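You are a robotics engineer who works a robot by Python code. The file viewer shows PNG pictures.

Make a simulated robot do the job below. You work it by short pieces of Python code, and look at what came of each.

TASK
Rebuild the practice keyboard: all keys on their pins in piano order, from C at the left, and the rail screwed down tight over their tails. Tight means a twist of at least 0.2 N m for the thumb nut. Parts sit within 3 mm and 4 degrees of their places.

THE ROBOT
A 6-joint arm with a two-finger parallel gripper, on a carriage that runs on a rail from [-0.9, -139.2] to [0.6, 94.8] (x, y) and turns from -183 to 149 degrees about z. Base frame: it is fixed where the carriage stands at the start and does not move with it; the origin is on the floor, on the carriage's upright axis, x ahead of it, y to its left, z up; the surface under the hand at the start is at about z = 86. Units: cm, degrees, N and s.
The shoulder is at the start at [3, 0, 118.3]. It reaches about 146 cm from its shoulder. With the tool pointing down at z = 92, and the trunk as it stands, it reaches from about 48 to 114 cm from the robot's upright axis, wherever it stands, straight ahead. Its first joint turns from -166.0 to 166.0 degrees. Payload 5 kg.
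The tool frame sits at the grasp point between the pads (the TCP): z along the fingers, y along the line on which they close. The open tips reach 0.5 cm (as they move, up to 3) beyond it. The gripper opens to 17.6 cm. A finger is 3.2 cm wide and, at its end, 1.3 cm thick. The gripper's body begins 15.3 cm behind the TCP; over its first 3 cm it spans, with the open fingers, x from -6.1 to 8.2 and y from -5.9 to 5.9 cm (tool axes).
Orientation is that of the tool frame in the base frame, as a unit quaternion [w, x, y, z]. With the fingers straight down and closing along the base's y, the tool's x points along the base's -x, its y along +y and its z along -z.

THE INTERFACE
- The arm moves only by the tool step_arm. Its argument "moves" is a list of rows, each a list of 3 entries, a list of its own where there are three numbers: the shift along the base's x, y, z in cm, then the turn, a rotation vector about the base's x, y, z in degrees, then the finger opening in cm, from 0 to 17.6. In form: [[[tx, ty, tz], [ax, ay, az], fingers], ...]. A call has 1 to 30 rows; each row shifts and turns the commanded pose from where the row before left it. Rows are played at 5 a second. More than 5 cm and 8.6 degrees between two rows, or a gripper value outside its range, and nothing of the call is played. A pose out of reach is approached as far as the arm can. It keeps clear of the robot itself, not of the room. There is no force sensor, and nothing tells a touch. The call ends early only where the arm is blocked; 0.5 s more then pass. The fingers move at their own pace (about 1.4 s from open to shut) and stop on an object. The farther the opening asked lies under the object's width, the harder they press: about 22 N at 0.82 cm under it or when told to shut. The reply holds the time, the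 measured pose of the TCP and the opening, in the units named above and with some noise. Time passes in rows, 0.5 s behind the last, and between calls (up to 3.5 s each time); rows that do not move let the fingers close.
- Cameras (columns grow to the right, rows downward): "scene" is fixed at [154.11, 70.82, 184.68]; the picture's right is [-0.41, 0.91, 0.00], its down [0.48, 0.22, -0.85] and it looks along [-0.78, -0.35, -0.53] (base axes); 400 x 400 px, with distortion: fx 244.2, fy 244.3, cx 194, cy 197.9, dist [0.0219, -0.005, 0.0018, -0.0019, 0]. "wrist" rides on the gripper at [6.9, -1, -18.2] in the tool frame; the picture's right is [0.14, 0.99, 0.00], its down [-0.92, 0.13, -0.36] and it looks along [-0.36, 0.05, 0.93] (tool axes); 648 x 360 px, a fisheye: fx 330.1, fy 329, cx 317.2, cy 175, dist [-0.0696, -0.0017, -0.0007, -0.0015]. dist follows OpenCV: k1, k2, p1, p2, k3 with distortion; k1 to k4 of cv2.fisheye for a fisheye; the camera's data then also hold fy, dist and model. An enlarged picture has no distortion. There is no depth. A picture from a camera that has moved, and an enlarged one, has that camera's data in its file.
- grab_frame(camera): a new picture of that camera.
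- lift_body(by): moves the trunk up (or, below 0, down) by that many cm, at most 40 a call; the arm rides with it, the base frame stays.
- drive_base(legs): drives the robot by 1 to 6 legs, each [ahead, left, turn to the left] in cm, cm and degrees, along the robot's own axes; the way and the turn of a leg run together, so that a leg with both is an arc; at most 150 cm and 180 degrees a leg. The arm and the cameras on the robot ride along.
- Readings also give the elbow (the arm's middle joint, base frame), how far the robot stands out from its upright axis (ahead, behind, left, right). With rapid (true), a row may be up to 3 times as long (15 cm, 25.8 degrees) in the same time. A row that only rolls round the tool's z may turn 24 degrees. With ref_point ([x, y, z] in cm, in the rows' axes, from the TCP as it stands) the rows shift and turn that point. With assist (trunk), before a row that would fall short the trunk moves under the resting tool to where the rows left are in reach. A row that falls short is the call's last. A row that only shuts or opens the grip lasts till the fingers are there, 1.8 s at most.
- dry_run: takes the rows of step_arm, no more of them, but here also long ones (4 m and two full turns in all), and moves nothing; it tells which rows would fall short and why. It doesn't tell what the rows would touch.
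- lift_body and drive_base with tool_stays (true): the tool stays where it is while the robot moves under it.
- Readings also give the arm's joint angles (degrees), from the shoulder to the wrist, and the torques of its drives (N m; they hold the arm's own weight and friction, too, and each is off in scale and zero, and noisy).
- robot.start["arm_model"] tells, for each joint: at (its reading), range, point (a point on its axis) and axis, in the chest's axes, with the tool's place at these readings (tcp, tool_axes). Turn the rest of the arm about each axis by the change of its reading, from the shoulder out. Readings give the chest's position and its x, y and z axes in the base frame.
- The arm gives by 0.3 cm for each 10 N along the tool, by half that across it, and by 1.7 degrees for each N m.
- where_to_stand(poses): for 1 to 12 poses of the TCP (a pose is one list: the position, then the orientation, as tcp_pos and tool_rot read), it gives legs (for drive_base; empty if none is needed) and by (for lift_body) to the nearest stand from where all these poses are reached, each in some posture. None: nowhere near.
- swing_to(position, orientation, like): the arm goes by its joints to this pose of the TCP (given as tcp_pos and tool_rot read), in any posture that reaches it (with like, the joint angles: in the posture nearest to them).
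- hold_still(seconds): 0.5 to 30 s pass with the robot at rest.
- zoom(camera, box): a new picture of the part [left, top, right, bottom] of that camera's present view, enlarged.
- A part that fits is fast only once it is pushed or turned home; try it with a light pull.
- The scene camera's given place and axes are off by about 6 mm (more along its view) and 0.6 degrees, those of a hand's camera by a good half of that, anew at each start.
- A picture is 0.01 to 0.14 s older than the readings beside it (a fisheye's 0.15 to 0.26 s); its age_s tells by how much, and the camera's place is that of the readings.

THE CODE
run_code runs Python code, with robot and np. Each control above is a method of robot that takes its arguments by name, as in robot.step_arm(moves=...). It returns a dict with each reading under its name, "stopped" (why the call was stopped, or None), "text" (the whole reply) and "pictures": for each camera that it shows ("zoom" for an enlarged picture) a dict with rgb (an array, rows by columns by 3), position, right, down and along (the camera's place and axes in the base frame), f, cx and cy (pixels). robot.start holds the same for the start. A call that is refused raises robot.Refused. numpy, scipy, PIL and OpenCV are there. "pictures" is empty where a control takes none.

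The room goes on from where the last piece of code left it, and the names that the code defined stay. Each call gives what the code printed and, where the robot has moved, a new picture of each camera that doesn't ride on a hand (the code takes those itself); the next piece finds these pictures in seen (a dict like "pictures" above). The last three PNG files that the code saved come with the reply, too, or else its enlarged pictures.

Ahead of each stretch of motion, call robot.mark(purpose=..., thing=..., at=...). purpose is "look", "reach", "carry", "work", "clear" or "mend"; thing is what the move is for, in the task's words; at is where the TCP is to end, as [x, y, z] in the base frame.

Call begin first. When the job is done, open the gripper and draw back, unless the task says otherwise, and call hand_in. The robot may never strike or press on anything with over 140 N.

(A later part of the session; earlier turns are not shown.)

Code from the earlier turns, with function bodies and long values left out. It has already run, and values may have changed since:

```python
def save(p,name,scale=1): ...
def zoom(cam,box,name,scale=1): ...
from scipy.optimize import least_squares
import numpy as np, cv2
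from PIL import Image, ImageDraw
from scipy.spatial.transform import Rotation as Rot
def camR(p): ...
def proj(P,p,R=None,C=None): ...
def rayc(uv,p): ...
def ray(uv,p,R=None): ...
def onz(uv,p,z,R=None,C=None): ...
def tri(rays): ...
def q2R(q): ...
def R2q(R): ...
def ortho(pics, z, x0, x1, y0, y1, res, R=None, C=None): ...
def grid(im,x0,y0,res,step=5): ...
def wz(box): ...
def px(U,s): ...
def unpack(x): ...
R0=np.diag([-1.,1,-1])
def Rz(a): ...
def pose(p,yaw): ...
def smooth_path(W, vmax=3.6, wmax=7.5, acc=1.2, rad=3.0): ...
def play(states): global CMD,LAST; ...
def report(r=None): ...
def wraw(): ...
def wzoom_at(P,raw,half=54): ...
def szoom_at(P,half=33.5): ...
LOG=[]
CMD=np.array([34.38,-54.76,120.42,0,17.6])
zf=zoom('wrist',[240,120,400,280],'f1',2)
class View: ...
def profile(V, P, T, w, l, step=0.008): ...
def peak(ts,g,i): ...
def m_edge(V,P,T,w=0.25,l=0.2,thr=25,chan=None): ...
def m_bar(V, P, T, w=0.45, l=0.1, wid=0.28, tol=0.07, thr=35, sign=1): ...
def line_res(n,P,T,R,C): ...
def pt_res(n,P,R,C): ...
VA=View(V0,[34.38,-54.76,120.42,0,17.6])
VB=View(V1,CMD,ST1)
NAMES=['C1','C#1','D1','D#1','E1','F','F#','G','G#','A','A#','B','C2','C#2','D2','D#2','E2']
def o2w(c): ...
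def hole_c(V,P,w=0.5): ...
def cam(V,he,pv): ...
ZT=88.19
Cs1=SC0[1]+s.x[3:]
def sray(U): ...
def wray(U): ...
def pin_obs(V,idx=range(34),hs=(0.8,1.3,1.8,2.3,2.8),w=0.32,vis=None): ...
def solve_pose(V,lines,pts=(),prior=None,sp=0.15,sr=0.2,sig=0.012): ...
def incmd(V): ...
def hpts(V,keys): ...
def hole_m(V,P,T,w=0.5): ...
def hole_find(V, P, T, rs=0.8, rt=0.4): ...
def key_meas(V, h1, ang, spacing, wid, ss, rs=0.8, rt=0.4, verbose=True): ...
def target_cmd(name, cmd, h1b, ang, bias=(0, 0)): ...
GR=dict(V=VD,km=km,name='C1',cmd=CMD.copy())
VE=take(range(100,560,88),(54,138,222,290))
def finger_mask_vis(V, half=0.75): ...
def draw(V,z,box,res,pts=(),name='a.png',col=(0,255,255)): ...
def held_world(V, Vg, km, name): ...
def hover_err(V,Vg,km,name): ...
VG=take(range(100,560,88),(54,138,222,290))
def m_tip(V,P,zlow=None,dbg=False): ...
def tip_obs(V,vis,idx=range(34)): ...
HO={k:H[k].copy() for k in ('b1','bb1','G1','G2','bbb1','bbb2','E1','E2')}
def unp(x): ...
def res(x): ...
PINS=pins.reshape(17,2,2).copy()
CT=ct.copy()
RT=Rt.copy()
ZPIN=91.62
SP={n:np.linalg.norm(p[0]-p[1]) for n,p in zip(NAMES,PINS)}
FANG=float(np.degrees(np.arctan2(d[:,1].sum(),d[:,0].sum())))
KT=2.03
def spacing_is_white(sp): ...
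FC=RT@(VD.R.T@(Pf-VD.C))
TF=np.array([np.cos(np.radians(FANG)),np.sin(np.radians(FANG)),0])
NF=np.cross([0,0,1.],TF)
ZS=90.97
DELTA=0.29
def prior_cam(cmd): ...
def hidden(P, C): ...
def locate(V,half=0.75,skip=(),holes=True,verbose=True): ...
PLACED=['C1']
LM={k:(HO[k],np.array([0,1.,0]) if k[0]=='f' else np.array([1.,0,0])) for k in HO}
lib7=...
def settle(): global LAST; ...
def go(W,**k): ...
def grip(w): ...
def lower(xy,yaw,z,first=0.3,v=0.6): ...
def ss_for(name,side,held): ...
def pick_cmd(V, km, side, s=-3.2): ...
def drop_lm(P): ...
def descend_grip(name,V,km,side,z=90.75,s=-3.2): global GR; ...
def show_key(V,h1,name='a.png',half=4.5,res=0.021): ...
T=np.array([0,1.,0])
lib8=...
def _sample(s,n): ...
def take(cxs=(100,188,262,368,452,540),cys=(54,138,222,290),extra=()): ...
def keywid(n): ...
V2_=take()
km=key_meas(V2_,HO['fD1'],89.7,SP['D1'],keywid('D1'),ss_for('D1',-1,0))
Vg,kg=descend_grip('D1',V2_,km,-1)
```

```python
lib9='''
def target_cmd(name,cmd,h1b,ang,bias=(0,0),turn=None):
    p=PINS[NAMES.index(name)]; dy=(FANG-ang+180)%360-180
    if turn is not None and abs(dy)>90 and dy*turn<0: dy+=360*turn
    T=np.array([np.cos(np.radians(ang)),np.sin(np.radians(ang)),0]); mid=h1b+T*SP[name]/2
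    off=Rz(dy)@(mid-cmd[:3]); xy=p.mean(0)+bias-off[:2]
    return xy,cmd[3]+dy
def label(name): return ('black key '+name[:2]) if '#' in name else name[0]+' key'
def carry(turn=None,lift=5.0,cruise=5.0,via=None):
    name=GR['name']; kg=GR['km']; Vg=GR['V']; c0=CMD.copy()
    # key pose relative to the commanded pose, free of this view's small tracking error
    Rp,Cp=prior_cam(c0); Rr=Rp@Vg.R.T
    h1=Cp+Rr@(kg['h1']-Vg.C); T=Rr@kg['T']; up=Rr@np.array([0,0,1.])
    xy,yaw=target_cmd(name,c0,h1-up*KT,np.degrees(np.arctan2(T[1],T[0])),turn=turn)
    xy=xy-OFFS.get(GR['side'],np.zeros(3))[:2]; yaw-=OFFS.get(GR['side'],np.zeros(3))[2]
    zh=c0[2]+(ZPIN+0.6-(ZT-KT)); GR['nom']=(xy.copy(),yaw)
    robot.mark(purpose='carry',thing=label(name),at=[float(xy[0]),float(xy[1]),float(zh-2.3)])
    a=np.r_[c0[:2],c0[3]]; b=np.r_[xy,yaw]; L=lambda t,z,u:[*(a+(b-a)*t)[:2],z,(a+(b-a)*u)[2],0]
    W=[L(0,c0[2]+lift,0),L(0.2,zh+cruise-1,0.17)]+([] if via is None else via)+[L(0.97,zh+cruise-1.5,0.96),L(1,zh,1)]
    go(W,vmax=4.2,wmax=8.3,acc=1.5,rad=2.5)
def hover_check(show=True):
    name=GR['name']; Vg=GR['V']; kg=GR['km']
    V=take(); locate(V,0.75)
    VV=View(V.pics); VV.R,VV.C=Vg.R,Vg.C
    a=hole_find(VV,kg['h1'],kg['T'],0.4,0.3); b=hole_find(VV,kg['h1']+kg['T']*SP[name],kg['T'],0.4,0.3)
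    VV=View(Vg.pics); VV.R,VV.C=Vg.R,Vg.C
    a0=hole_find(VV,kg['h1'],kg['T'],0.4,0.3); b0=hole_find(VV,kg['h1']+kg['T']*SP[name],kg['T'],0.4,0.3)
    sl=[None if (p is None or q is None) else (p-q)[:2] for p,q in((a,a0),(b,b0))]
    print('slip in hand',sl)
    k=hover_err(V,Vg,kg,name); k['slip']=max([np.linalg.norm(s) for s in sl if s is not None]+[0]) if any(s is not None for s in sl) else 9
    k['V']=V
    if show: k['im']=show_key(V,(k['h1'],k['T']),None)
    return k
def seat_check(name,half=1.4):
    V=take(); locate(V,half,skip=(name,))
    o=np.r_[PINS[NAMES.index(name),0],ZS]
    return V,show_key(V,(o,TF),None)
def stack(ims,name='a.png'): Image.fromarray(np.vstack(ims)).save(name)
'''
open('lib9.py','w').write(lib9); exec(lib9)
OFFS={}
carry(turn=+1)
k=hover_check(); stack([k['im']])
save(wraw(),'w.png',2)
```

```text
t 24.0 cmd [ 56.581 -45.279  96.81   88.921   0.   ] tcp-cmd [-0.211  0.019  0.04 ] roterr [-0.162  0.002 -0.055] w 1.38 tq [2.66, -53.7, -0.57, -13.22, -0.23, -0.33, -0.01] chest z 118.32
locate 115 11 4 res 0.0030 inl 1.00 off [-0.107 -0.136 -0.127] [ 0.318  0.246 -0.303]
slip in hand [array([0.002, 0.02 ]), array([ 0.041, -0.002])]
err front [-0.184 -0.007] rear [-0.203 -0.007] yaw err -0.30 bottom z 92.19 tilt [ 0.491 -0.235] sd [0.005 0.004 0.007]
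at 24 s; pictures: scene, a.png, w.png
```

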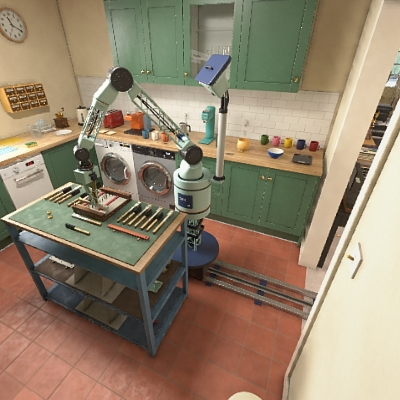

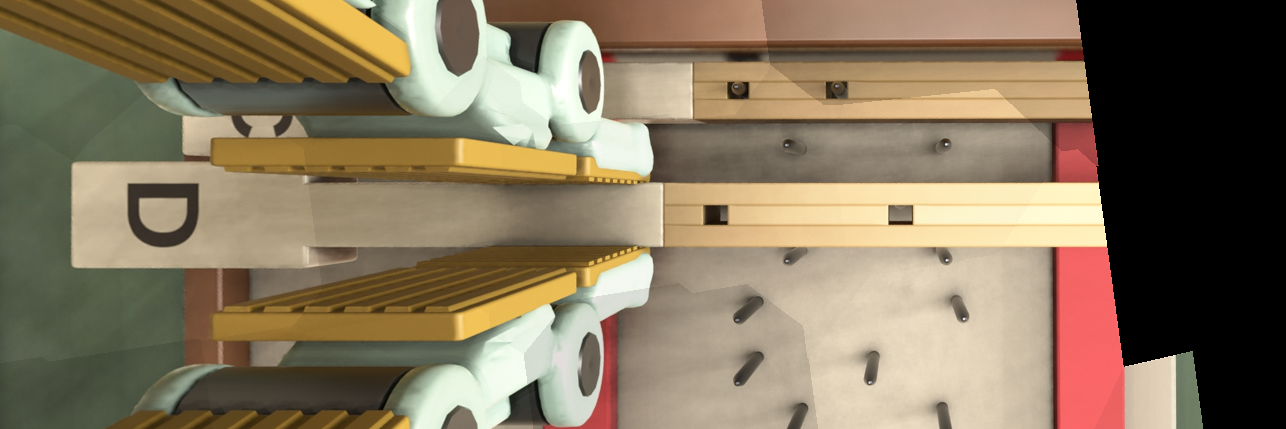

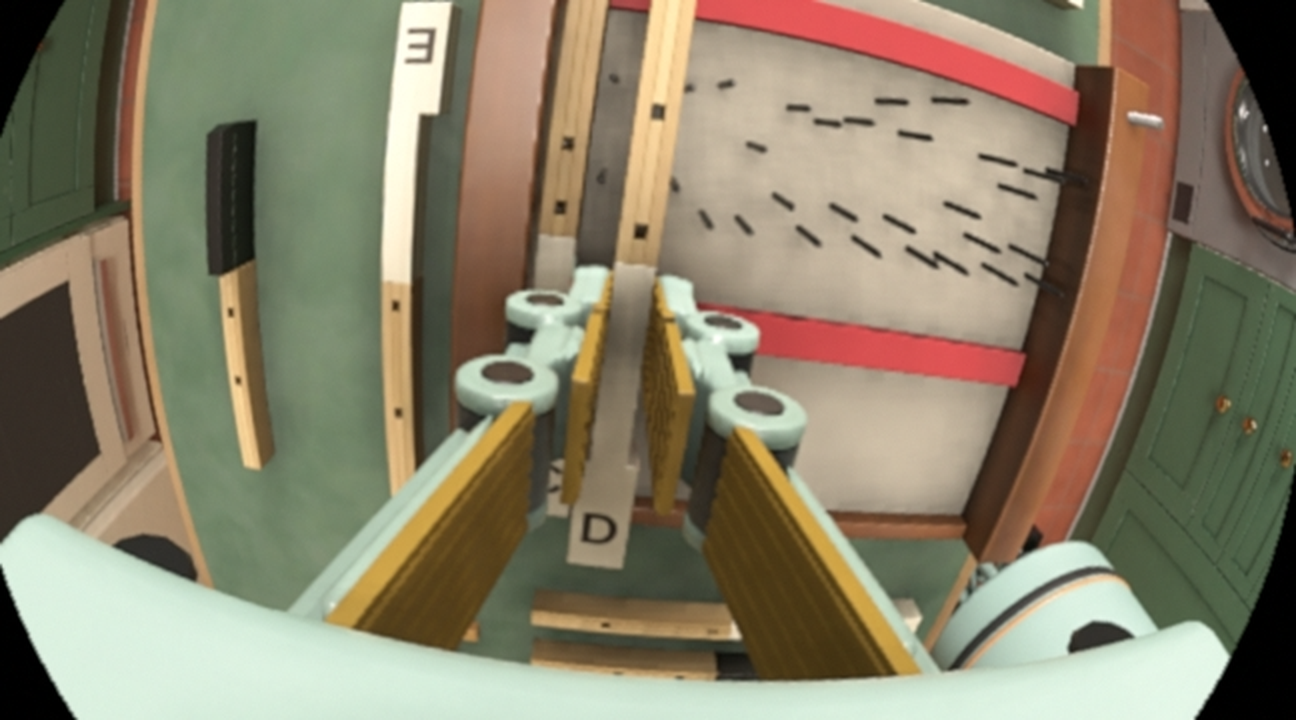

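```python
xy,yaw=target_cmd('D1',CMD,k['h1b'],k['ang']); print(xy-CMD[:2],yaw-CMD[3])
play([[xy[0],xy[1],CMD[2]-0.35,yaw,0]]); settle(); report()
k=hover_check(); stack([k['im']])
```

```text
[0.166 0.008] 0.30354644920720375
t 25.2 cmd [ 56.747 -45.271  96.46   89.224   0.   ] tcp-cmd [-0.047  0.031  0.01 ] roterr [0.001 0.162 0.127] w 1.38 tq [-0.68, -53.98, -0.35, -13.83, -0.27, 0.16, 0.0] chest z 118.32
locate 117 12 4 res 0.0032 inl 1.00 off [-0.058 -0.162 -0.116] [0.209 0.192 0.124]
slip in hand [array([0.002, 0.015]), array([ 0.042, -0.002])]
err front [ 0.039 -0.073] rear [ 0.07  -0.073] yaw err 0.43 bottom z 91.84 tilt [ 0.437 -0.122] sd [0.005 0.004 0.007]
at 25 s; pictures: scene, a.png
```

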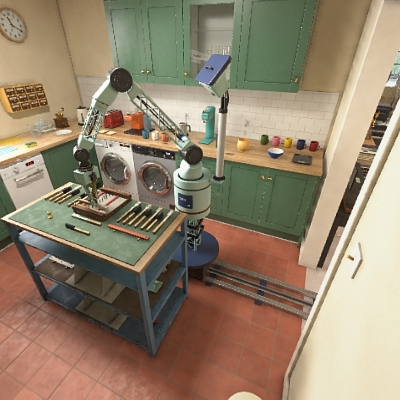

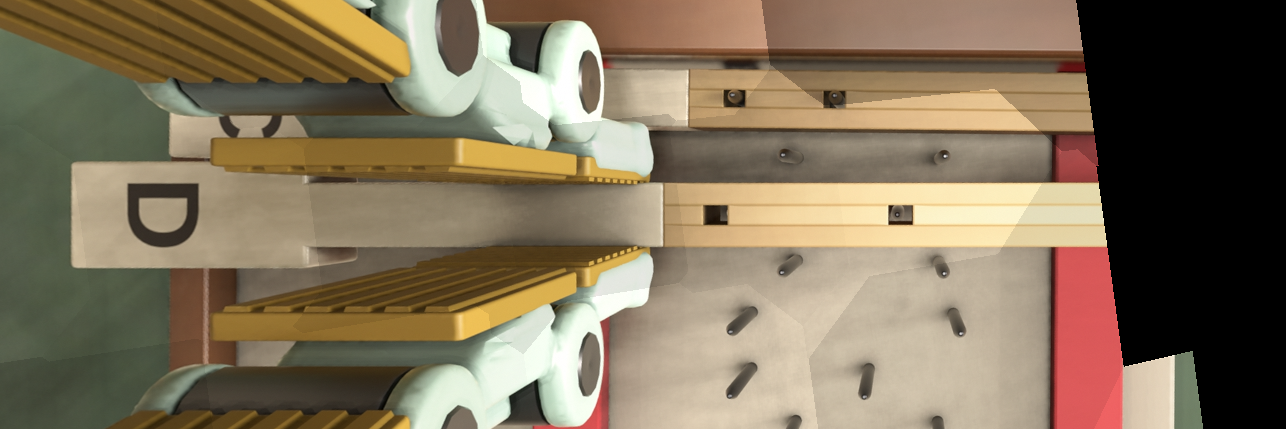

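```python
lower(CMD[:2]+[-0.03,0.05],CMD[3]-0.2,94.55,first=0.2)
k=hover_check(); stack([k['im']])
```

```text
t 26.8 cmd [ 56.717 -45.221  94.55   89.024   0.   ] tcp-cmd [ 0.003 -0.099  0.19 ] roterr [ 0.     0.    -0.159] w 1.38 tq [1.24, -53.86, -1.24, -12.41, -0.15, -0.2, 0.06] chest z 118.32
locate 114 11 4 res 0.0029 inl 1.00 off [-0.024 -0.092 -0.062] [ 0.202  0.223 -0.21 ]
slip in hand [array([0.002, 0.02 ]), array([ 0.042, -0.002])]
err front [0.044 0.048] rear [0.038 0.049] yaw err -0.11 bottom z 89.98 tilt [ 0.468 -0.117] sd [0.004 0.003 0.007]
at 27 s; pictures: scene, a.png
```

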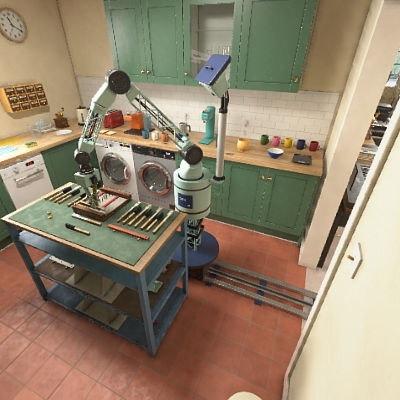

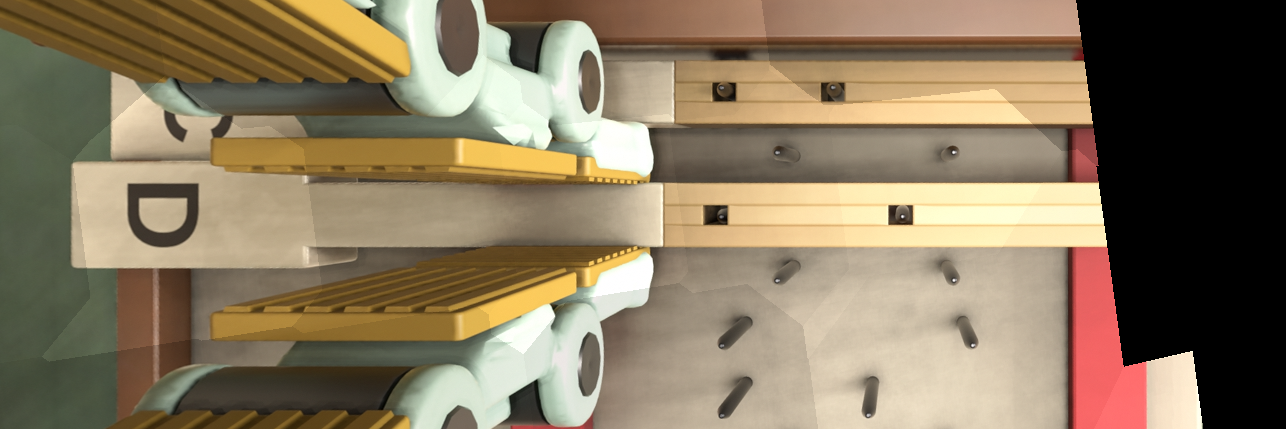

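```python
robot.mark(purpose='clear',thing='D key',at=[float(v) for v in CMD[:3]])
grip(2.2); PLACED.append('D1')
V,im=seat_check('D1'); stack([im]); VH=V
# knuckle geometry from the earlier pictures (opening 3.18, old calibration for the scene ray)
for U in ((608,572),(397,511),(545,385),(327,331)):
    d=sray(U); print([ (Cs1+d*(x-Cs1[0])/d[0]) for x in (54.1,54.3)])
for U in ((152,222),(1093,343),(0,240),(297,270),(940,365),(1231,400)):
    d=ray(px(U,2),zf,VB.R)[0]; print(U,[ (VB.C+d*(x-VB.C[0])/d[0]) for x in (50.3,50.5)])
for y in (-40,-46,-52):
    for VV in (VE,VG,V2_):
        m=m_edge(VV,np.array([62.85+(y+46)*0.017,y,91.72]),[0,1,0],w=0.3); print(y,None if m is None else VV.back(m,91.72))
```

```text
t 28.1 cmd [ 56.717 -45.221  94.55   89.024   2.2  ] tcp-cmd [ 0.003 -0.099  0.19 ] roterr [ 0.     0.    -0.159] w 2.16 tq [1.31, -53.99, -1.0, -11.81, -0.13, 0.06, -0.03] chest z 118.32
locate 106 11 4 res 0.0029 inl 1.00 off [-0.031 -0.099 -0.059] [ 0.215  0.218 -0.215]
[array([ 54.1  , -69.454,  99.163]), array([ 54.3  , -69.172,  99.333])]
[array([ 54.1  , -76.35 ,  99.231]), array([ 54.3  , -76.055,  99.4  ])]
[array([ 54.1  , -69.63 , 104.145]), array([ 54.3  , -69.348, 104.304])]
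[array([ 54.1  , -76.758, 104.02 ]), array([ 54.3  , -76.462, 104.18 ])]
(152, 222) [array([ 50.3  , -76.073,  99.943]), array([ 50.5  , -76.169,  99.298])]
(1093, 343) [array([ 50.3  , -69.665,  99.985]), array([ 50.5  , -69.505,  99.341])]
(0, 240) [array([ 50.3  , -76.905, 100.737]), array([ 50.5  , -77.035, 100.123])]
(297, 270) [array([ 50.3  , -75.027, 100.585]), array([ 50.5  , -75.081,  99.965])]
(940, 365) [array([ 50.3  , -70.838, 100.876]), array([ 50.5  , -70.724, 100.268])]
(1231, 400) [array([ 50.3  , -68.91 , 100.844]), array([ 50.5  , -68.719, 100.234])]
-40 [ 63.114 -40.002  91.72 ]
-40 [ 63.073 -40.002  91.72 ]
-40 [ 62.96 -40.    91.72]
-46 None
-46 [ 62.748 -45.993  91.72 ]
-46 [ 62.857 -45.999  91.72 ]
-52 [ 63.041 -52.027  91.72 ]
-52 [ 62.507 -51.973  91.72 ]
-52 [ 62.768 -51.996  91.72 ]
at 28 s; pictures: scene, a.png
```

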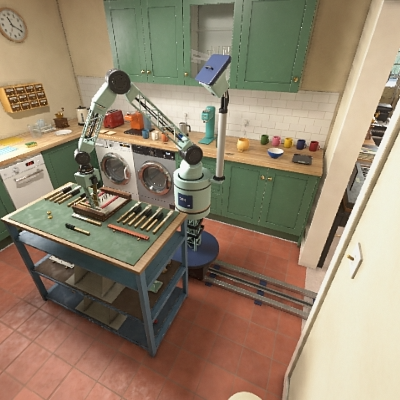

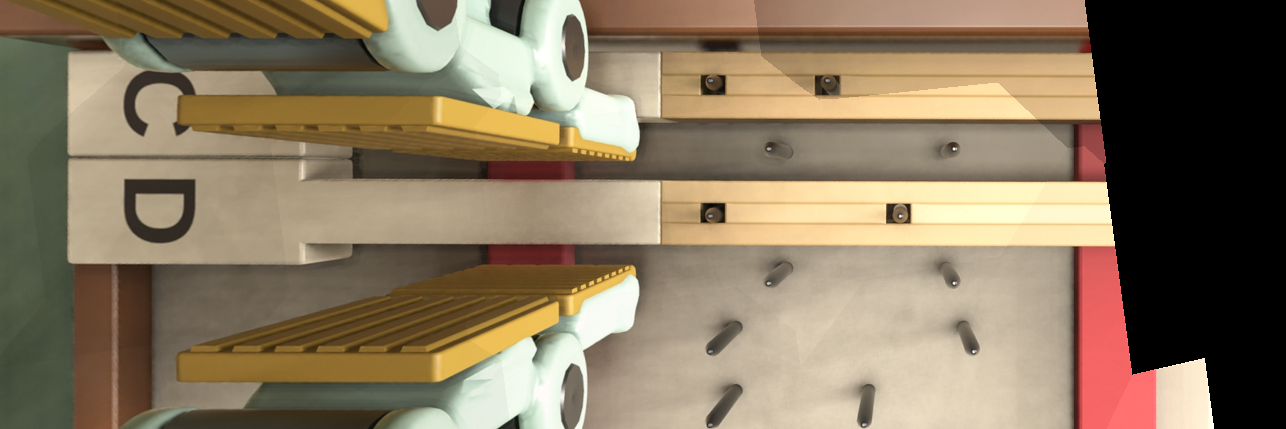

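```python
lib10='''
def pad(s): 
    s=np.array(s,float); return np.r_[s,np.zeros(7-len(s))]
def cmdR(c):
    c=pad(c); return Rot.from_rotvec(np.radians([c[5],c[6],0])).as_matrix()@Rz(c[3])@R0
def prior_cam(cmd):
    T=cmdR(cmd); return T@RT,np.array(cmd[:3])+T@CT
def smooth_path(W,vmax=3.6,wmax=7.5,acc=1.2,rad=3.0):
    W=np.array([pad(w) for w in W])
    def dist(a,b):
        d=b-a; return max(np.linalg.norm(d[:3]),np.linalg.norm(d[[3,5,6]])*vmax/wmax,1e-6)
    pts=[W[0]]
    for i in range(1,len(W)-1):
        a,b,c=W[i-1],W[i],W[i+1]
        ra=min(rad,dist(a,b)*(0.5 if i>1 else 0.7)); rc=min(rad,dist(b,c)*(0.5 if i<len(W)-2 else 0.7))
        p0=b+(a-b)*ra/dist(a,b); p2=b+(c-b)*rc/dist(b,c)
        for t in np.linspace(0,1,12): pts.append((1-t)**2*p0+2*t*(1-t)*b+t*t*p2)
    pts.append(W[-1]); pts=np.array(pts)
    s=np.r_[0,np.cumsum([dist(pts[i],pts[i+1]) for i in range(len(pts)-1)])]
    L=s[-1]
    for n in range(1,200):
        v=np.array([min(vmax,acc*(i+0.75),acc*(n-i-0.25)) for i in range(n)])
        if v.sum()>=L: break
    v*=L/v.sum(); ss=np.cumsum(v)
    out=np.array([[np.interp(x,s,pts[:,k]) for k in range(7)] for x in ss]); out[-1]=W[-1]
    # the opening goes to each waypoint's value in one order, not in tiny steps
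    ws=W[:,4]
    if len(set(ws))==2:
        mid=(ws.min()+ws.max())/2; ch=np.abs(out[:,4]-ws[0])>1e-6; out[ch,4]=ws[-1]
    return out
def play(states):
    global CMD,LAST
    states=np.array([pad(s) for s in states]); r=None; CMD=pad(CMD)
    for i0 in range(0,len(states),30):
        rows=[];prev=CMD.copy()
        for s in states[i0:i0+30]:
            d=s-prev; rv=np.degrees(Rot.from_matrix(cmdR(s)@cmdR(prev).T).as_rotvec())
            rows.append([[float(v) for v in d[:3]],[float(v) if abs(v)>1e-9 else 0.0 for v in rv],float(np.clip(s[4],0,17.6))]); prev=s
        r=robot.step_arm(moves=rows); CMD=prev.copy(); LAST=r
        LOG.append((CMD.copy(),{k:v for k,v in r.items() if k not in('pictures','text')}))
        if r['stopped']: print('STOPPED',r['text']); raise RuntimeError('stopped')
    return r
def report(r=None):
    r=LAST if r is None else r
    e=Rot.from_matrix(q2R(r['tool_rot'])@cmdR(CMD).T).as_rotvec()
    print('t',r['time_s'],'cmd',CMD,'tcp-cmd',np.array(r['tcp_pos'])-CMD[:3],'roterr',np.degrees(e),'w',r['gripper_width'],'tq',r.get('joint torques'),'chest z',r['chest position'][2])
'''
open('lib10.py','w').write(lib10); exec(lib10); CMD=pad(CMD)
robot.mark(purpose='reach',thing='E key',at=[67.0,-46.2,90.75])
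go([[57.2,-45.25,97.0,89.05,2.4],[65.5,-46.1,97.0,89.25,2.4,0,5],[67.1,-46.21,93.2,89.3,2.4,0,7]],rad=2.5)
V=take(); locate(V,1.5)
km=key_meas(V,HO['fE1'],89.6,SP['E1'],keywid('E1'),ss_for('E1',1,0))
Rt=V.R@RT.T; print('tip centre',V.C+Rt@np.array([FC[0],FC[1],21.0]),'want',km['h1']-3.2*km['T'])
save(wraw(),'w.png',2)
```

```text
t 30.5 cmd [ 67.1  -46.21  93.2   89.3    2.4    0.     7.  ] tcp-cmd [-0.08  0.03  0.1 ] roterr [-0.127 -0.19  -0.104] w 2.38 tq [-2.89, -62.94, -1.75, -15.09, -0.5, 0.07, -0.06] chest z 118.32
locate 109 16 3 res 0.0034 inl 1.00 off [-0.076 -0.041 -0.125] [ 0.101 -0.014 -0.233]
key h1 [ 66.585 -43.006  88.19 ] ang 89.70 wid 1.391 sp 5.389 ends [-13.556  10.395] n 52 inl 1.00
tip centre [ 66.708 -46.212  90.182] want [ 66.568 -46.206  88.19 ]
at 30 s; pictures: scene, w.png
```

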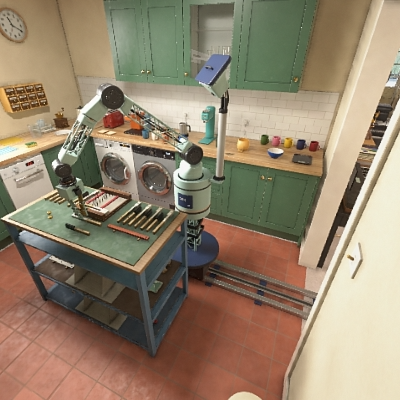

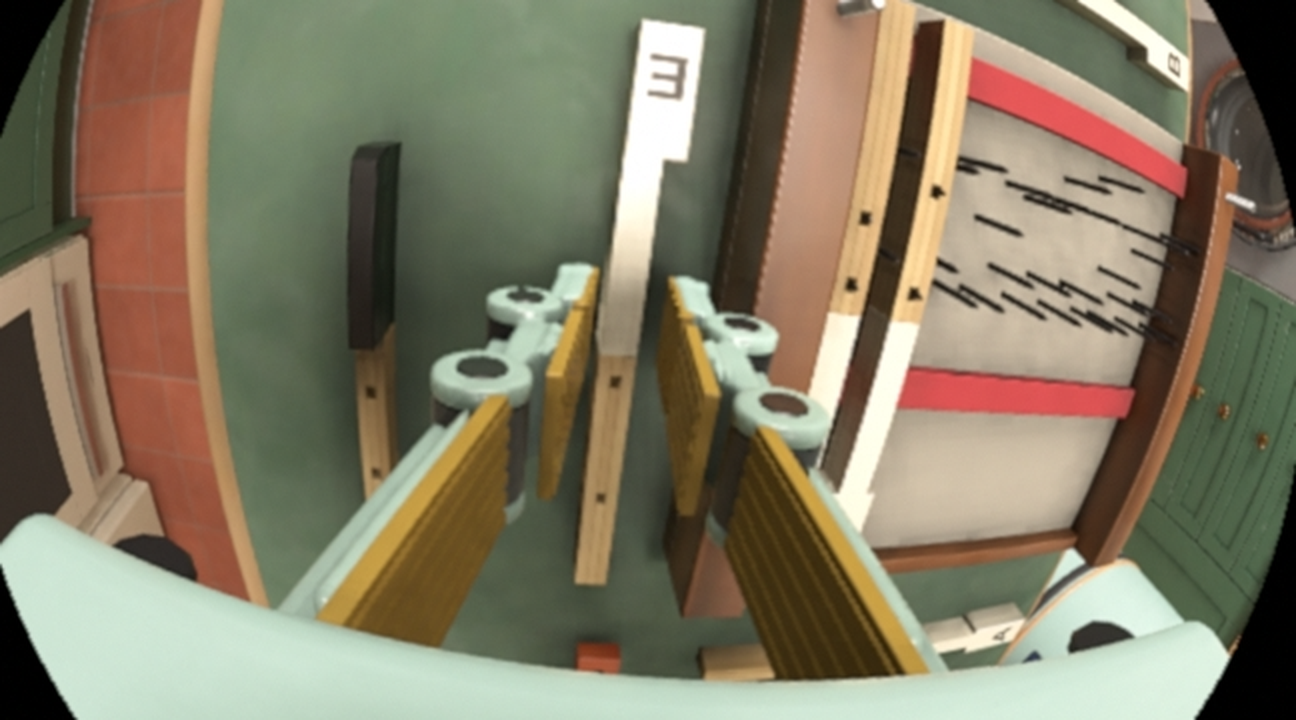

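```python
drop_lm(km['h1'])
c=CMD.copy(); c[0]-=0.03; c[2]=90.78; c[3]=89.45
play(list(smooth_path([CMD,c],vmax=1.2,acc=0.6))+[c])
grip(0.0)
sE=szoom_at([65,-46,90],18); save(sE,'s.png',2)
robot.mark(purpose='carry',thing='E key',at=[53.75,-45.2,94.5])
c=CMD.copy(); c[2]+=2.5; c[6]=0; c[0]-=0.1
go([c],vmax=2,acc=0.8)
Vg=take(); locate(Vg,0.75)
def held_meas(Vg,name,side,z=None,s=3.2):
    Rt=Vg.R@RT.T; fc=Vg.C+Rt@FC
    if z is not None: fc[2]=z
    ang=np.degrees(np.arctan2(-Rt[1,0],-Rt[0,0]))+DELTA+(0 if side>0 else 180); T=np.array([np.cos(np.radians(ang)),np.sin(np.radians(ang)),0])
    kg=key_meas(Vg,fc+s*T,ang,SP[name],keywid(name),ss_for(name,side,1),rs=0.4,rt=0.3)
    return kg
kg=held_meas(Vg,'E1',1)
show_key(Vg,(kg['h1'],kg['T']));
```

```text
t 32.8 cmd [ 67.07 -46.21  90.78  89.45   0.     0.     7.  ] tcp-cmd [-0.14 -0.14  0.11] roterr [-0.053  0.052 -0.096] w 1.42 tq [-1.28, -62.89, -2.63, -13.08, -0.43, 0.43, -0.05] chest z 118.32
t 34.4 cmd [ 66.97 -46.21  93.28  89.45   0.     0.     0.  ] tcp-cmd [-0.19 -0.02  0.09] roterr [-0.243 -0.08   0.145] w 1.42 tq [-0.76, -59.92, -0.56, -14.94, -0.29, 0.01, -0.06] chest z 118.32
locate 116 20 4 res 0.0029 inl 1.00 off [-0.137 -0.049 -0.027] [ 0.115  0.044 -0.025]
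key h1 [ 66.806 -43.072  90.813] ang 89.54 wid 1.363 sp None ends [-13.458  10.311] n 52 inl 1.00
at 34 s; pictures: scene, s.png, a.png
```

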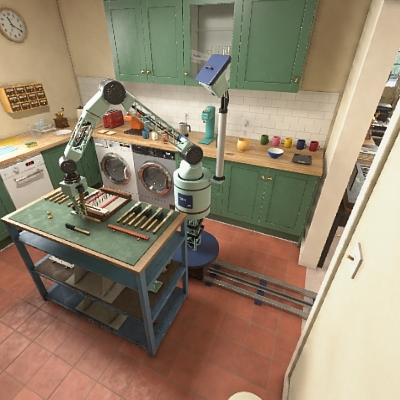

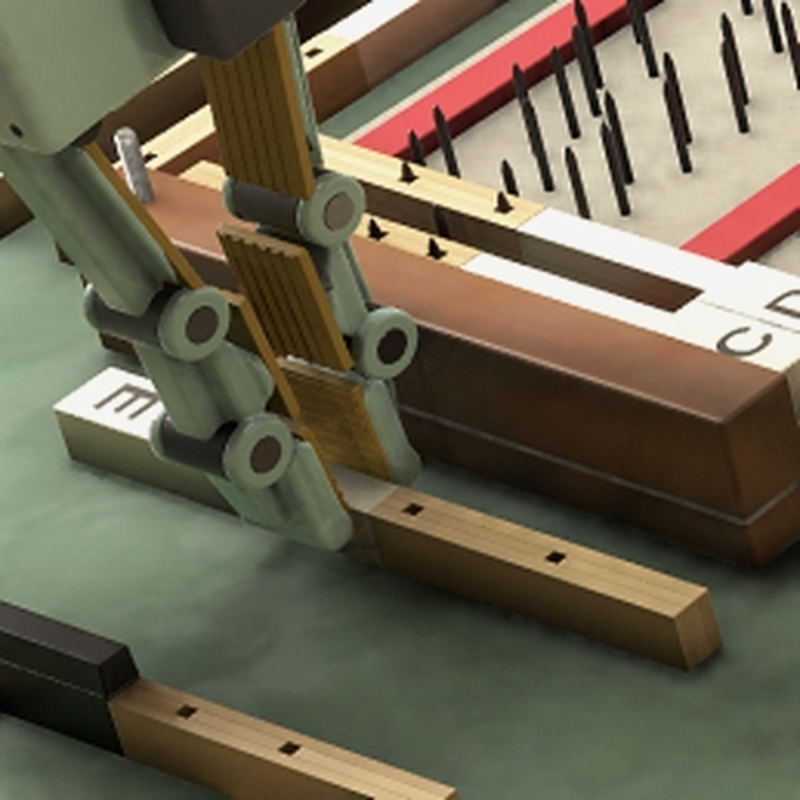

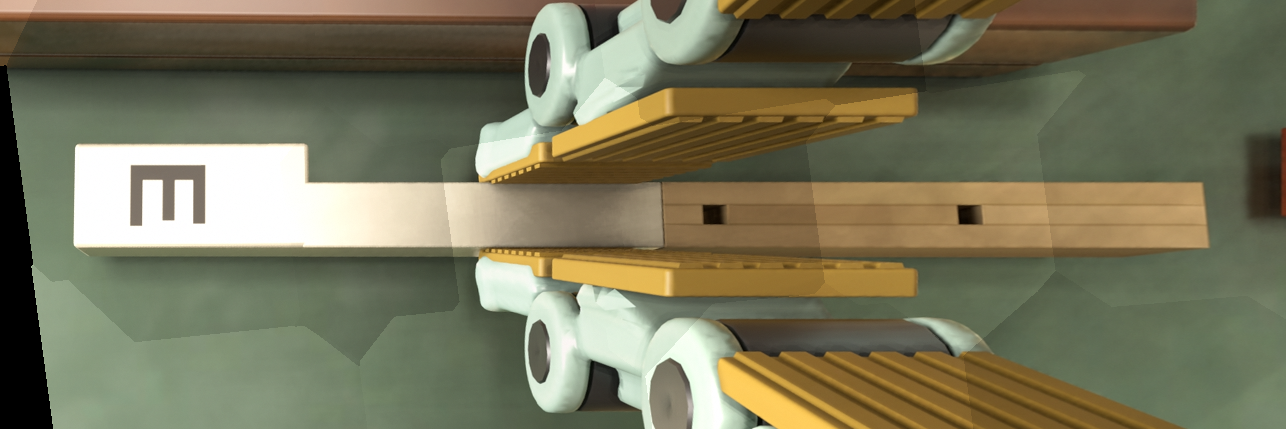

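```python
def key_fit(V,h1,Rk,edges,holes,w0=0.15,prior_rot=(8,1,2)):
    # edges: list of (point, direction) in key axes (s,t,u); holes: list of s
    h1=np.array(h1,float); Rk=Rk.copy()
    for it in range(3):
        ob=[]
        for P,D in edges:
            m=m_edge(V,h1+Rk@P,Rk@D,w=w0 if it==0 else 0.08,l=0.15,thr=10)
            if m is not None: ob.append((P,D,m))
        P=np.array([o[0] for o in ob],float);D=np.array([o[1] for o in ob],float);n=np.array([o[2] for o in ob])
        hp=[];hn=[]
        for s in holes:
            Q=h1+Rk@[s,0,0]; T=Rk[:,0].copy();T[2]=0;T/=np.linalg.norm(T); h=hole_find(V,Q,T,0.25,0.2)
            if h is not None: hp.append([s,0,0]); hn.append(V.n(h))
        hp=np.array(hp).reshape(-1,3);hn=np.array(hn).reshape(-1,2)
        def f(x):
            R=Rk@Rot.from_rotvec(x[:3]).as_matrix(); o=h1+x[3:]
            return np.r_[line_res(n,o+P@R.T,D@R.T,V.R,V.C)/0.012,pt_res(hn,o+hp@R.T,V.R,V.C).ravel()/0.008,x[:3]/np.radians(prior_rot),x[3:]/0.4]
        s=least_squares(f,np.zeros(6),loss='soft_l1',x_scale=[.01,.003,.003,.03,.03,.03])
        Rk=Rk@Rot.from_rotvec(s.x[:3]).as_matrix(); h1=h1+s.x[3:]
    print('key_fit n',len(ob),len(hp),'med',np.median(np.abs(s.fun))*0.012,'h1',h1,'T',Rk[:,0],'up deg',np.degrees(Rk[:2,2]),'sd',np.sqrt(np.diag(np.linalg.inv(s.jac.T@s.jac)))*[57,57,57,1,1,1])
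    return h1,Rk
X,Y=np.array([1.,0,0]),np.array([0,1.,0])
w=1.391/2
ed=[(np.array([s,sg*w,0]),X) for s in ss_for('E1',1,1) for sg in(-1,1)]
ed+=[(np.array([s,-w,-KT]),X) for s in list(np.arange(-11,-5.5,0.5))+list(np.arange(4,8,0.5))]
ed+=[(np.array([s,t,0]),Y) for s in(-13.57,10.40) for t in(-0.45,-0.22,0,0.22,0.45)]+[(np.array([-13.57,t,0]),Y) for t in (0.8,1.2)]
T=kg['T'];N=np.cross([0,0,1.],T); Rk0=np.c_[T,N,[0,0,1.]]@Rot.from_euler('x',-5.7,degrees=True).as_matrix()
print(Rk0@[0,-w,-KT],Rk0@[0,-w,0])
h1,Rk=key_fit(Vg,kg['h1']-[0,-0.09,0.18],Rk0,ed,[0,SP['E1']])
```

```text
[ 0.894 -0.007 -1.951] [ 0.692 -0.006  0.069]
key_fit n 83 2 med 0.002645263594137859 h1 [ 66.798 -42.986  90.642] T [ 0.009  1.    -0.   ] up deg [-5.96   0.052] sd [0.113 0.083 0.018 0.002 0.005 0.011]
at 34 s; pictures: none, as the robot has not moved
```

```python
lib11='''
def set_GR(name,side,Vg,h1,Rk,km=None):
    global GR
    GR=dict(name=name,side=side,V=Vg,h1=np.array(h1),Rk=Rk,h1c=Vg.R.T@(h1-Vg.C),Rc=Vg.R.T@Rk,cmd=CMD.copy(),km=km)
def key_world(R,C):
    h1=C+R@GR['h1c']; Rk=R@GR['Rc']
    return dict(h1=h1,h1b=h1-Rk[:,2]*KT,T=Rk[:,0],up=Rk[:,2],ang=np.degrees(np.arctan2(Rk[1,0],Rk[0,0])))
def place_state(zb,turn=None,tilt=(0,0),bias=(0,0)):
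    name=GR['name']; c=CMD.copy(); c[5:7]=tilt
    for it in range(3):
        k=key_world(*prior_cam(c)); xy,yaw=target_cmd(name,c,k['h1b'],k['ang'],bias,turn=turn if it==0 else None)
        c[2]+=zb-k['h1b'][2]; c[:2]=xy; c[3]=yaw
    return c
def carry(turn=None,lift=5.0,cruise=3.6,tilt=(0,0),via=None,bias=(0,0)):
    name=GR['name']; c0=CMD.copy(); c1=place_state(ZPIN+0.65,turn,tilt,bias); GR['nom']=c1.copy()
    robot.mark(purpose='carry',thing=label(name),at=[float(c1[0]),float(c1[1]),float(c1[2]-2.3)])
    def L(t,z,u):
        c=c0+(c1-c0)*t; c[2]=z; c[[3,5,6]]=(c0+(c1-c0)*u)[[3,5,6]]; return c
    W=[L(0,c0[2]+lift,0),L(0.2,c1[2]+cruise,0.15)]+([] if via is None else [L(*v) for v in via])+[L(0.97,c1[2]+cruise-0.6,0.97),c1]
    go(W,vmax=4.2,wmax=8.2,acc=1.5,rad=2.5)
def hover_check(show=True):
    name=GR['name']; Vg=GR['V']; T=GR['Rk'][:,0].copy(); T[2]=0; T/=np.linalg.norm(T); h1=GR['h1']
    V=take(); locate(V,0.75)
    VV=View(V.pics); VV.R,VV.C=Vg.R,Vg.C
    sl=[]
    for s in (0,SP[name]):
        p=hole_find(VV,h1+T*s,T,0.4,0.3); q=hole_find(Vg,h1+T*s,T,0.4,0.3)
        sl.append(None if (p is None or q is None) else np.array([(p-q)@T,np.cross(T,p-q)[2]]))
    k=key_world(V.R,V.C); p=PINS[NAMES.index(name)]
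    k['e1']=k['h1b'][:2]-p[0]; k['e2']=(k['h1b']+k['T']*SP[name])[:2]-p[1]; k['ey']=k['ang']-FANG
    print('slip',sl,'| err front',k['e1'],'rear',k['e2'],'yaw %.2f'%k['ey'],'bottom z %.2f'%k['h1b'][2],'tilt',np.degrees(k['up'][:2]))
    k['slip']=min([np.linalg.norm(s) for s in sl if s is not None]+[9]); k['V']=V
    if show: k['im']=show_key(V,(k['h1'],k['T']),None)
    return k
def head_edges(V,name,z=None):
    # lateral place of a placed white key's head edges, from its nominal centre line
    z=ZS if z is None else z; i=[n for n in NAMES if '#' not in n].index(name)
    c=np.r_[PINS[0,0],z]+NF*(-0.40-2.35*i); out=[]
    for s in (-13.0,-11.2,-9.4):
        m=m_edge(V,c+TF*s-NF*1.1,TF,w=0.4,l=0.2,thr=12); out.append(np.nan if m is None else (V.back(m,z)-c)@NF+1.1)
    return np.array(out)
'''
open('lib11.py','w').write(lib11); exec(lib11)
print('D1 head free edge',head_edges(VH,'D1'),'C1',head_edges(VG,'C1'))
set_GR('E1',1,Vg,h1,Rk)
c1=place_state(ZPIN+0.65,-1,(0,-5.96)); print(c1,np.degrees(key_world(*prior_cam(c1))['up']))
carry(turn=-1,lift=3.2,tilt=(0,-5.96))
k=hover_check(); stack([k['im']]); print(head_edges(k['V'],'D1'))
save(szoom_at([54,-46,92],20),'s.png',2)
```

```text
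D1 head free edge [0.046 0.041 0.03 ] C1 [-0.045 -0.051 -0.06 ]
[ 53.481 -45.169  96.919 -91.083   0.      0.     -5.96 ] [ 0.053 -0.219 57.295]
t 40.3 cmd [ 53.481 -45.169  96.919 -91.083   0.      0.     -5.96 ] tcp-cmd [-0.071 -0.121  0.151] roterr [-0.062  0.45   0.188] w 1.42 tq [-0.34, -50.48, -1.76, -12.24, -0.04, -0.11, 0.14] chest z 118.32
locate 63 12 2 res 0.0015 inl 1.00 off [-0.021 -0.008 -0.024] [-0.306  0.388  0.138]
slip [array([0.018, 0.001]), array([-0.091,  0.003])] | err front [-0.15  -0.121] rear [-0.135 -0.121] yaw 0.14 bottom z 92.28 tilt [0.442 0.087]
[   nan -0.17   0.377]
at 40 s; pictures: scene, a.png, s.png
```

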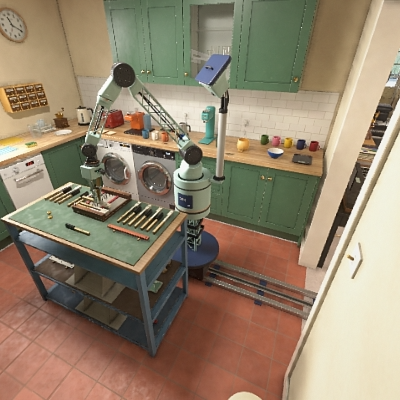

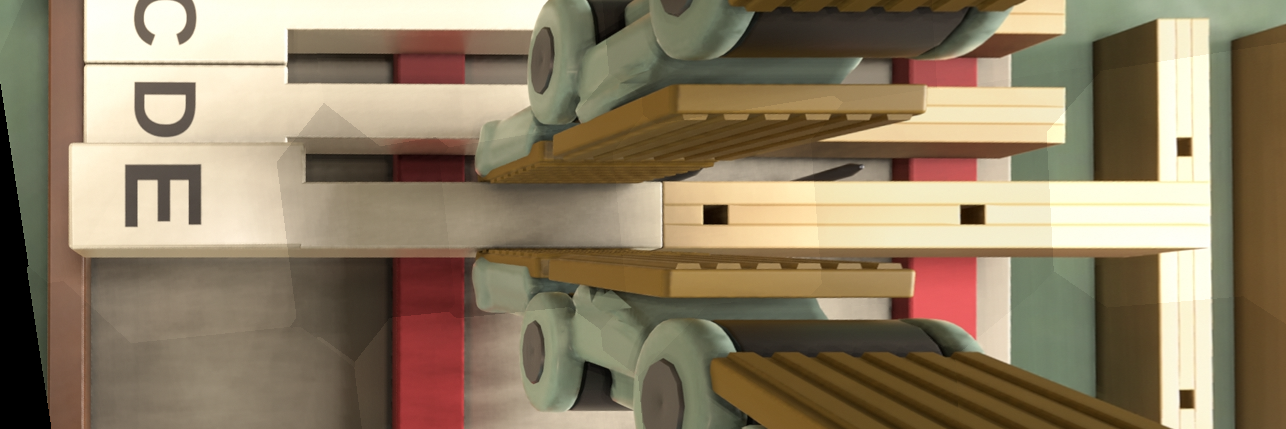

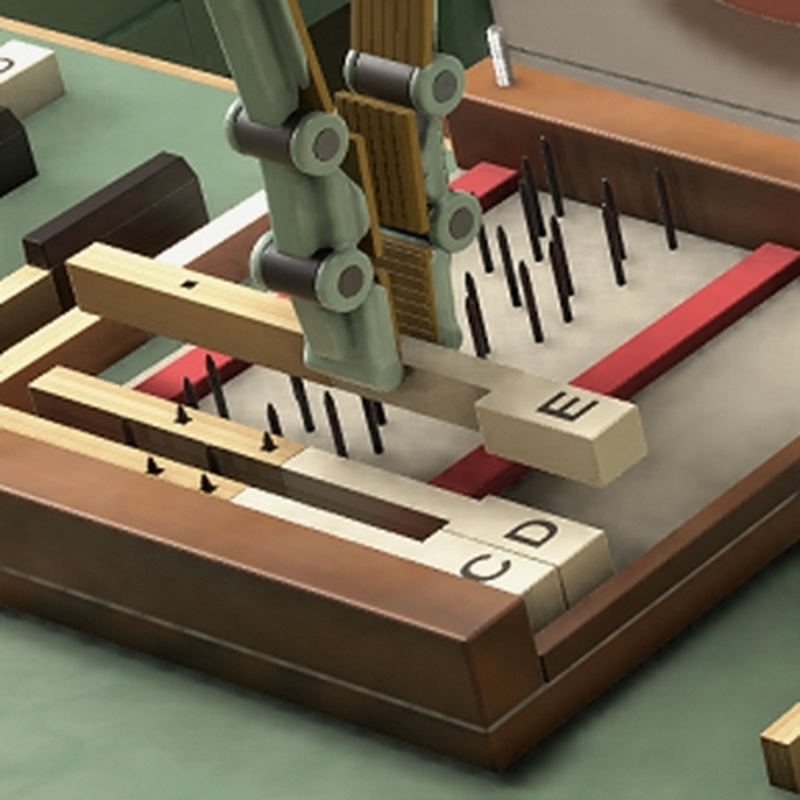

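```python
lib12='''
def corrected(k,gain,gy,bias=(0,0),dz=0.0):
    xy,yaw=target_cmd(GR['name'],CMD,k['h1b'],k['ang'],bias); c=CMD.copy()
    dy=yaw-CMD[3]; mid=k['h1b']+k['T']*SP[GR['name']]/2
    want=PINS[NAMES.index(GR['name'])].mean(0)+bias
    sh=gain*(want-mid[:2])-((Rz(gy*dy)-np.eye(3))@(mid-CMD[:3]))[:2]
    c[:2]+=sh; c[3]+=gy*dy; c[2]+=dz; return c
def good(k,bias=(0,0),lat=0.085,lon=0.12,yw=0.45):
    e1=k['e1']-bias; e2=k['e2']-bias
    return max(abs(e1[0]),abs(e2[0]))<lat and abs(e1[1])<lon and abs(k['ey'])<yw
def insert(k,zb_end,bias=(0,0)):
    assert k['slip']<0.06,'slip'
    for it in range(3):
        if good(k,bias,0.06,0.08,0.25) or (it>0 and good(k,bias)): break
        dz=max(-0.35,ZPIN+0.22-k['h1b'][2]) if it==0 else 0.0
        play([corrected(k,0.8,0.5,bias,min(dz,0))]); settle(); report(); k=hover_check(False)
    else:
        assert good(k,bias),'not aligned'
    c=corrected(k,0.5,0.3,bias); z=CMD[2]+zb_end-k['h1b'][2]
    c[2]-=0.25; S=[c.copy()]
    for zz in np.linspace(c[2],z,int(np.ceil((c[2]-z)/0.6))+1)[1:]: c[2]=zz; S.append(c.copy())
    play(S); settle(); report()
    return hover_check()
def release(w=2.2):
    name=GR['name']; robot.mark(purpose='clear',thing=label(name),at=[float(v) for v in CMD[:3]])
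    grip(w); PLACED.append(name)
    V,im=seat_check(name); SEAT[name]=V
    if '#' not in name: print('free head edge',head_edges(V,name))
    return V,im
'''
open('lib12.py','w').write(lib12); exec(lib12); SEAT={}
depth=21.4-(Vg.C[2]-h1[2]); print('depth',depth)
k=insert(k,ZS+0.2+depth-KT); stack([k['im']])
```

```text
depth 0.7138254066147667
t 41.3 cmd [ 53.603 -45.072  96.569 -91.152   0.      0.     -5.96 ] tcp-cmd [-0.063  0.002  0.091] roterr [ 0.082 -0.203  0.345] w 1.42 tq [-1.29, -52.24, -1.82, -12.54, -0.15, 0.03, 0.09] chest z 118.32
locate 64 12 2 res 0.0017 inl 1.00 off [-0.146 -0.03  -0.004] [-0.086 -0.052  0.207]
slip [array([0.018, 0.   ]), array([-0.091,  0.003])] | err front [0.027 0.044] rear [0.043 0.044] yaw 0.14 bottom z 91.93 tilt [ 0.002 -0.141]
t 43.1 cmd [ 53.589 -45.094  94.489 -91.194   0.      0.     -5.96 ] tcp-cmd [-0.139 -0.216  0.151] roterr [ 0.088 -0.041  0.224] w 1.42 tq [0.28, -50.11, -2.2, -12.35, -0.31, -0.16, 0.18] chest z 118.32
locate 64 10 1 res 0.0020 inl 1.00 off [-0.196 -0.07   0.017] [-0.132 -0.01   0.256]
slip [array([ 0.017, -0.   ]), array([-0.091,  0.002])] | err front [-0.046 -0.034] rear [-0.029 -0.034] yaw 0.15 bottom z 89.88 tilt [ 0.044 -0.099]
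at 43 s; pictures: scene, a.png
```

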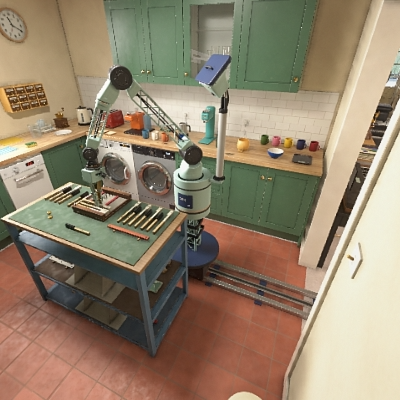

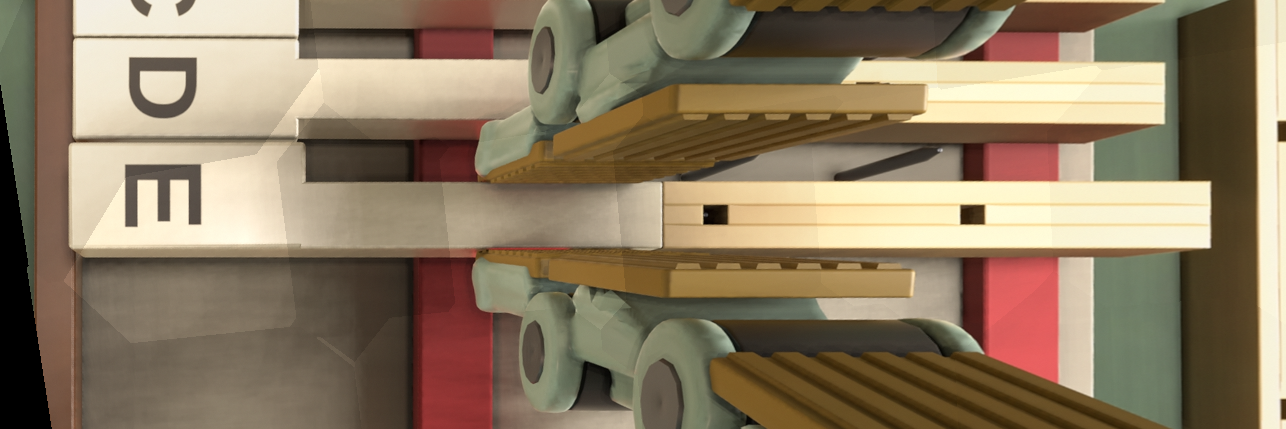

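```python
V,im=release(); stack([im])
grid(VA.ortho(ZT,33,70,-30,6,0.03),33,-30,0.03,1).save('b.png')
```

```text
t 44.2 cmd [ 53.589 -45.094  94.489 -91.194   2.2     0.     -5.96 ] tcp-cmd [-0.129 -0.216  0.151] roterr [ 0.032 -0.121 -0.265] w 2.24 tq [-1.35, -50.21, -1.27, -11.44, 0.09, 0.0, 0.04] chest z 118.32
locate 54 9 1 res 0.0021 inl 1.00 off [-0.151 -0.064  0.053] [-0.083 -0.08  -0.248]
free head edge [-0.146 -0.155 -0.164]
at 44 s; pictures: scene, a.png, b.png
```

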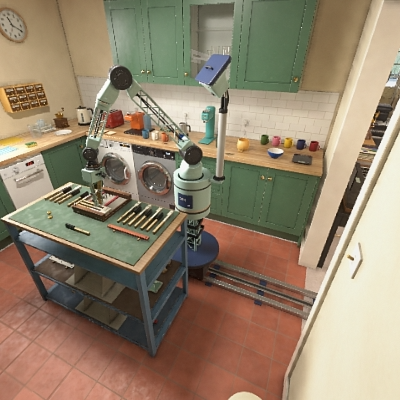

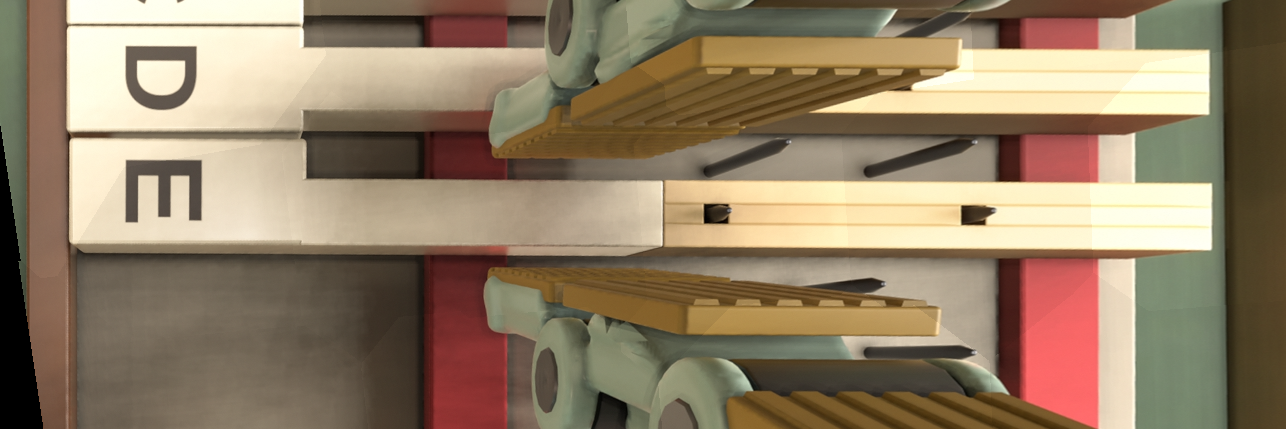

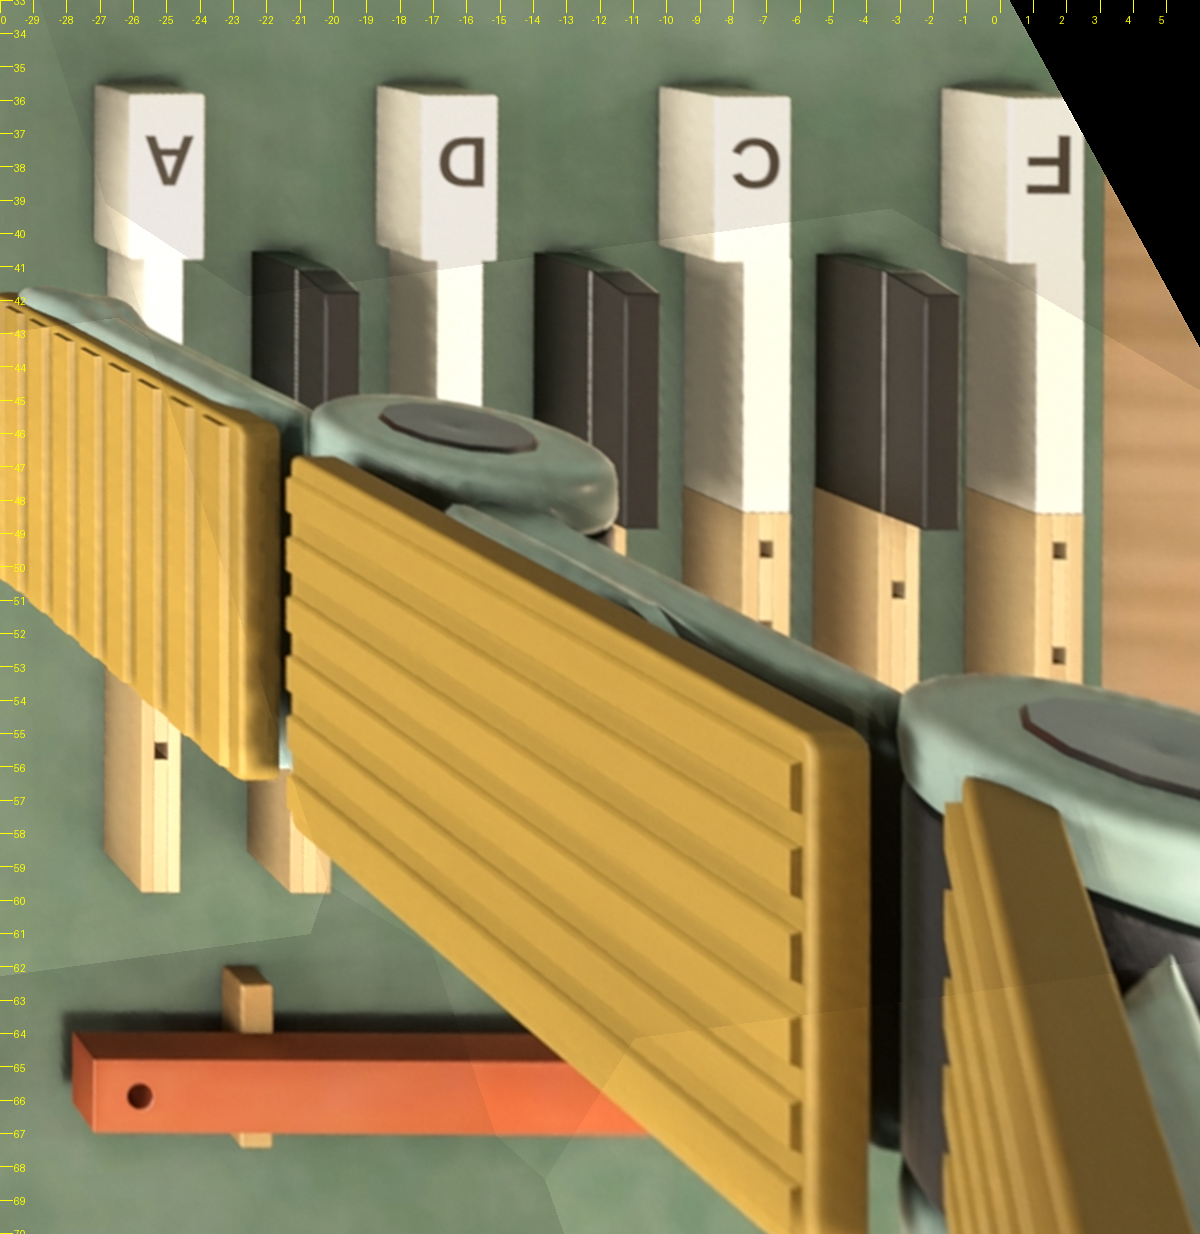

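```python
def dry(p,yaw,tilt=(0,0)):
    c=np.r_[p,yaw,2.2,tilt]; rv=np.degrees(Rot.from_matrix(cmdR(c)@cmdR(CMD).T).as_rotvec())
    return robot.dry_run(moves=[[[float(v) for v in np.array(p)-CMD[:3]],[float(v) for v in rv],2.2]])['text']
for z in (96,98,100,103):
    print(z,dry([46.2,1.8,z],-0.5),'|',dry([44.5,-3.05,z],-0.5))
print(dry([45,-91,100.7],-0.5), dry([61.5,-57.7,110],-90), dry([34.8,-57.3,110],-90))
```

```text
96 every row is in reach | would fall short: row 1 (row 1: joint 3 at its end (1 is at the shoulder); short by 3.0 cm and 6.0 degrees; the last pose is in reach with the trunk moved by -5.0 cm; with assist the robot looks for a place from which the rows are in reach)
98 every row is in reach | would fall short: row 1 (row 1: joint 3 at its end (1 is at the shoulder); short by 1.0 cm and 2.0 degrees; the last pose is in reach with the trunk moved by -5.0 cm; with assist the robot looks for a place from which the rows are in reach)
100 every row is in reach | every row is in reach
103 every row is in reach | every row is in reach
every row is in reach every row is in reach every row is in reach
at 44 s; pictures: scene
```

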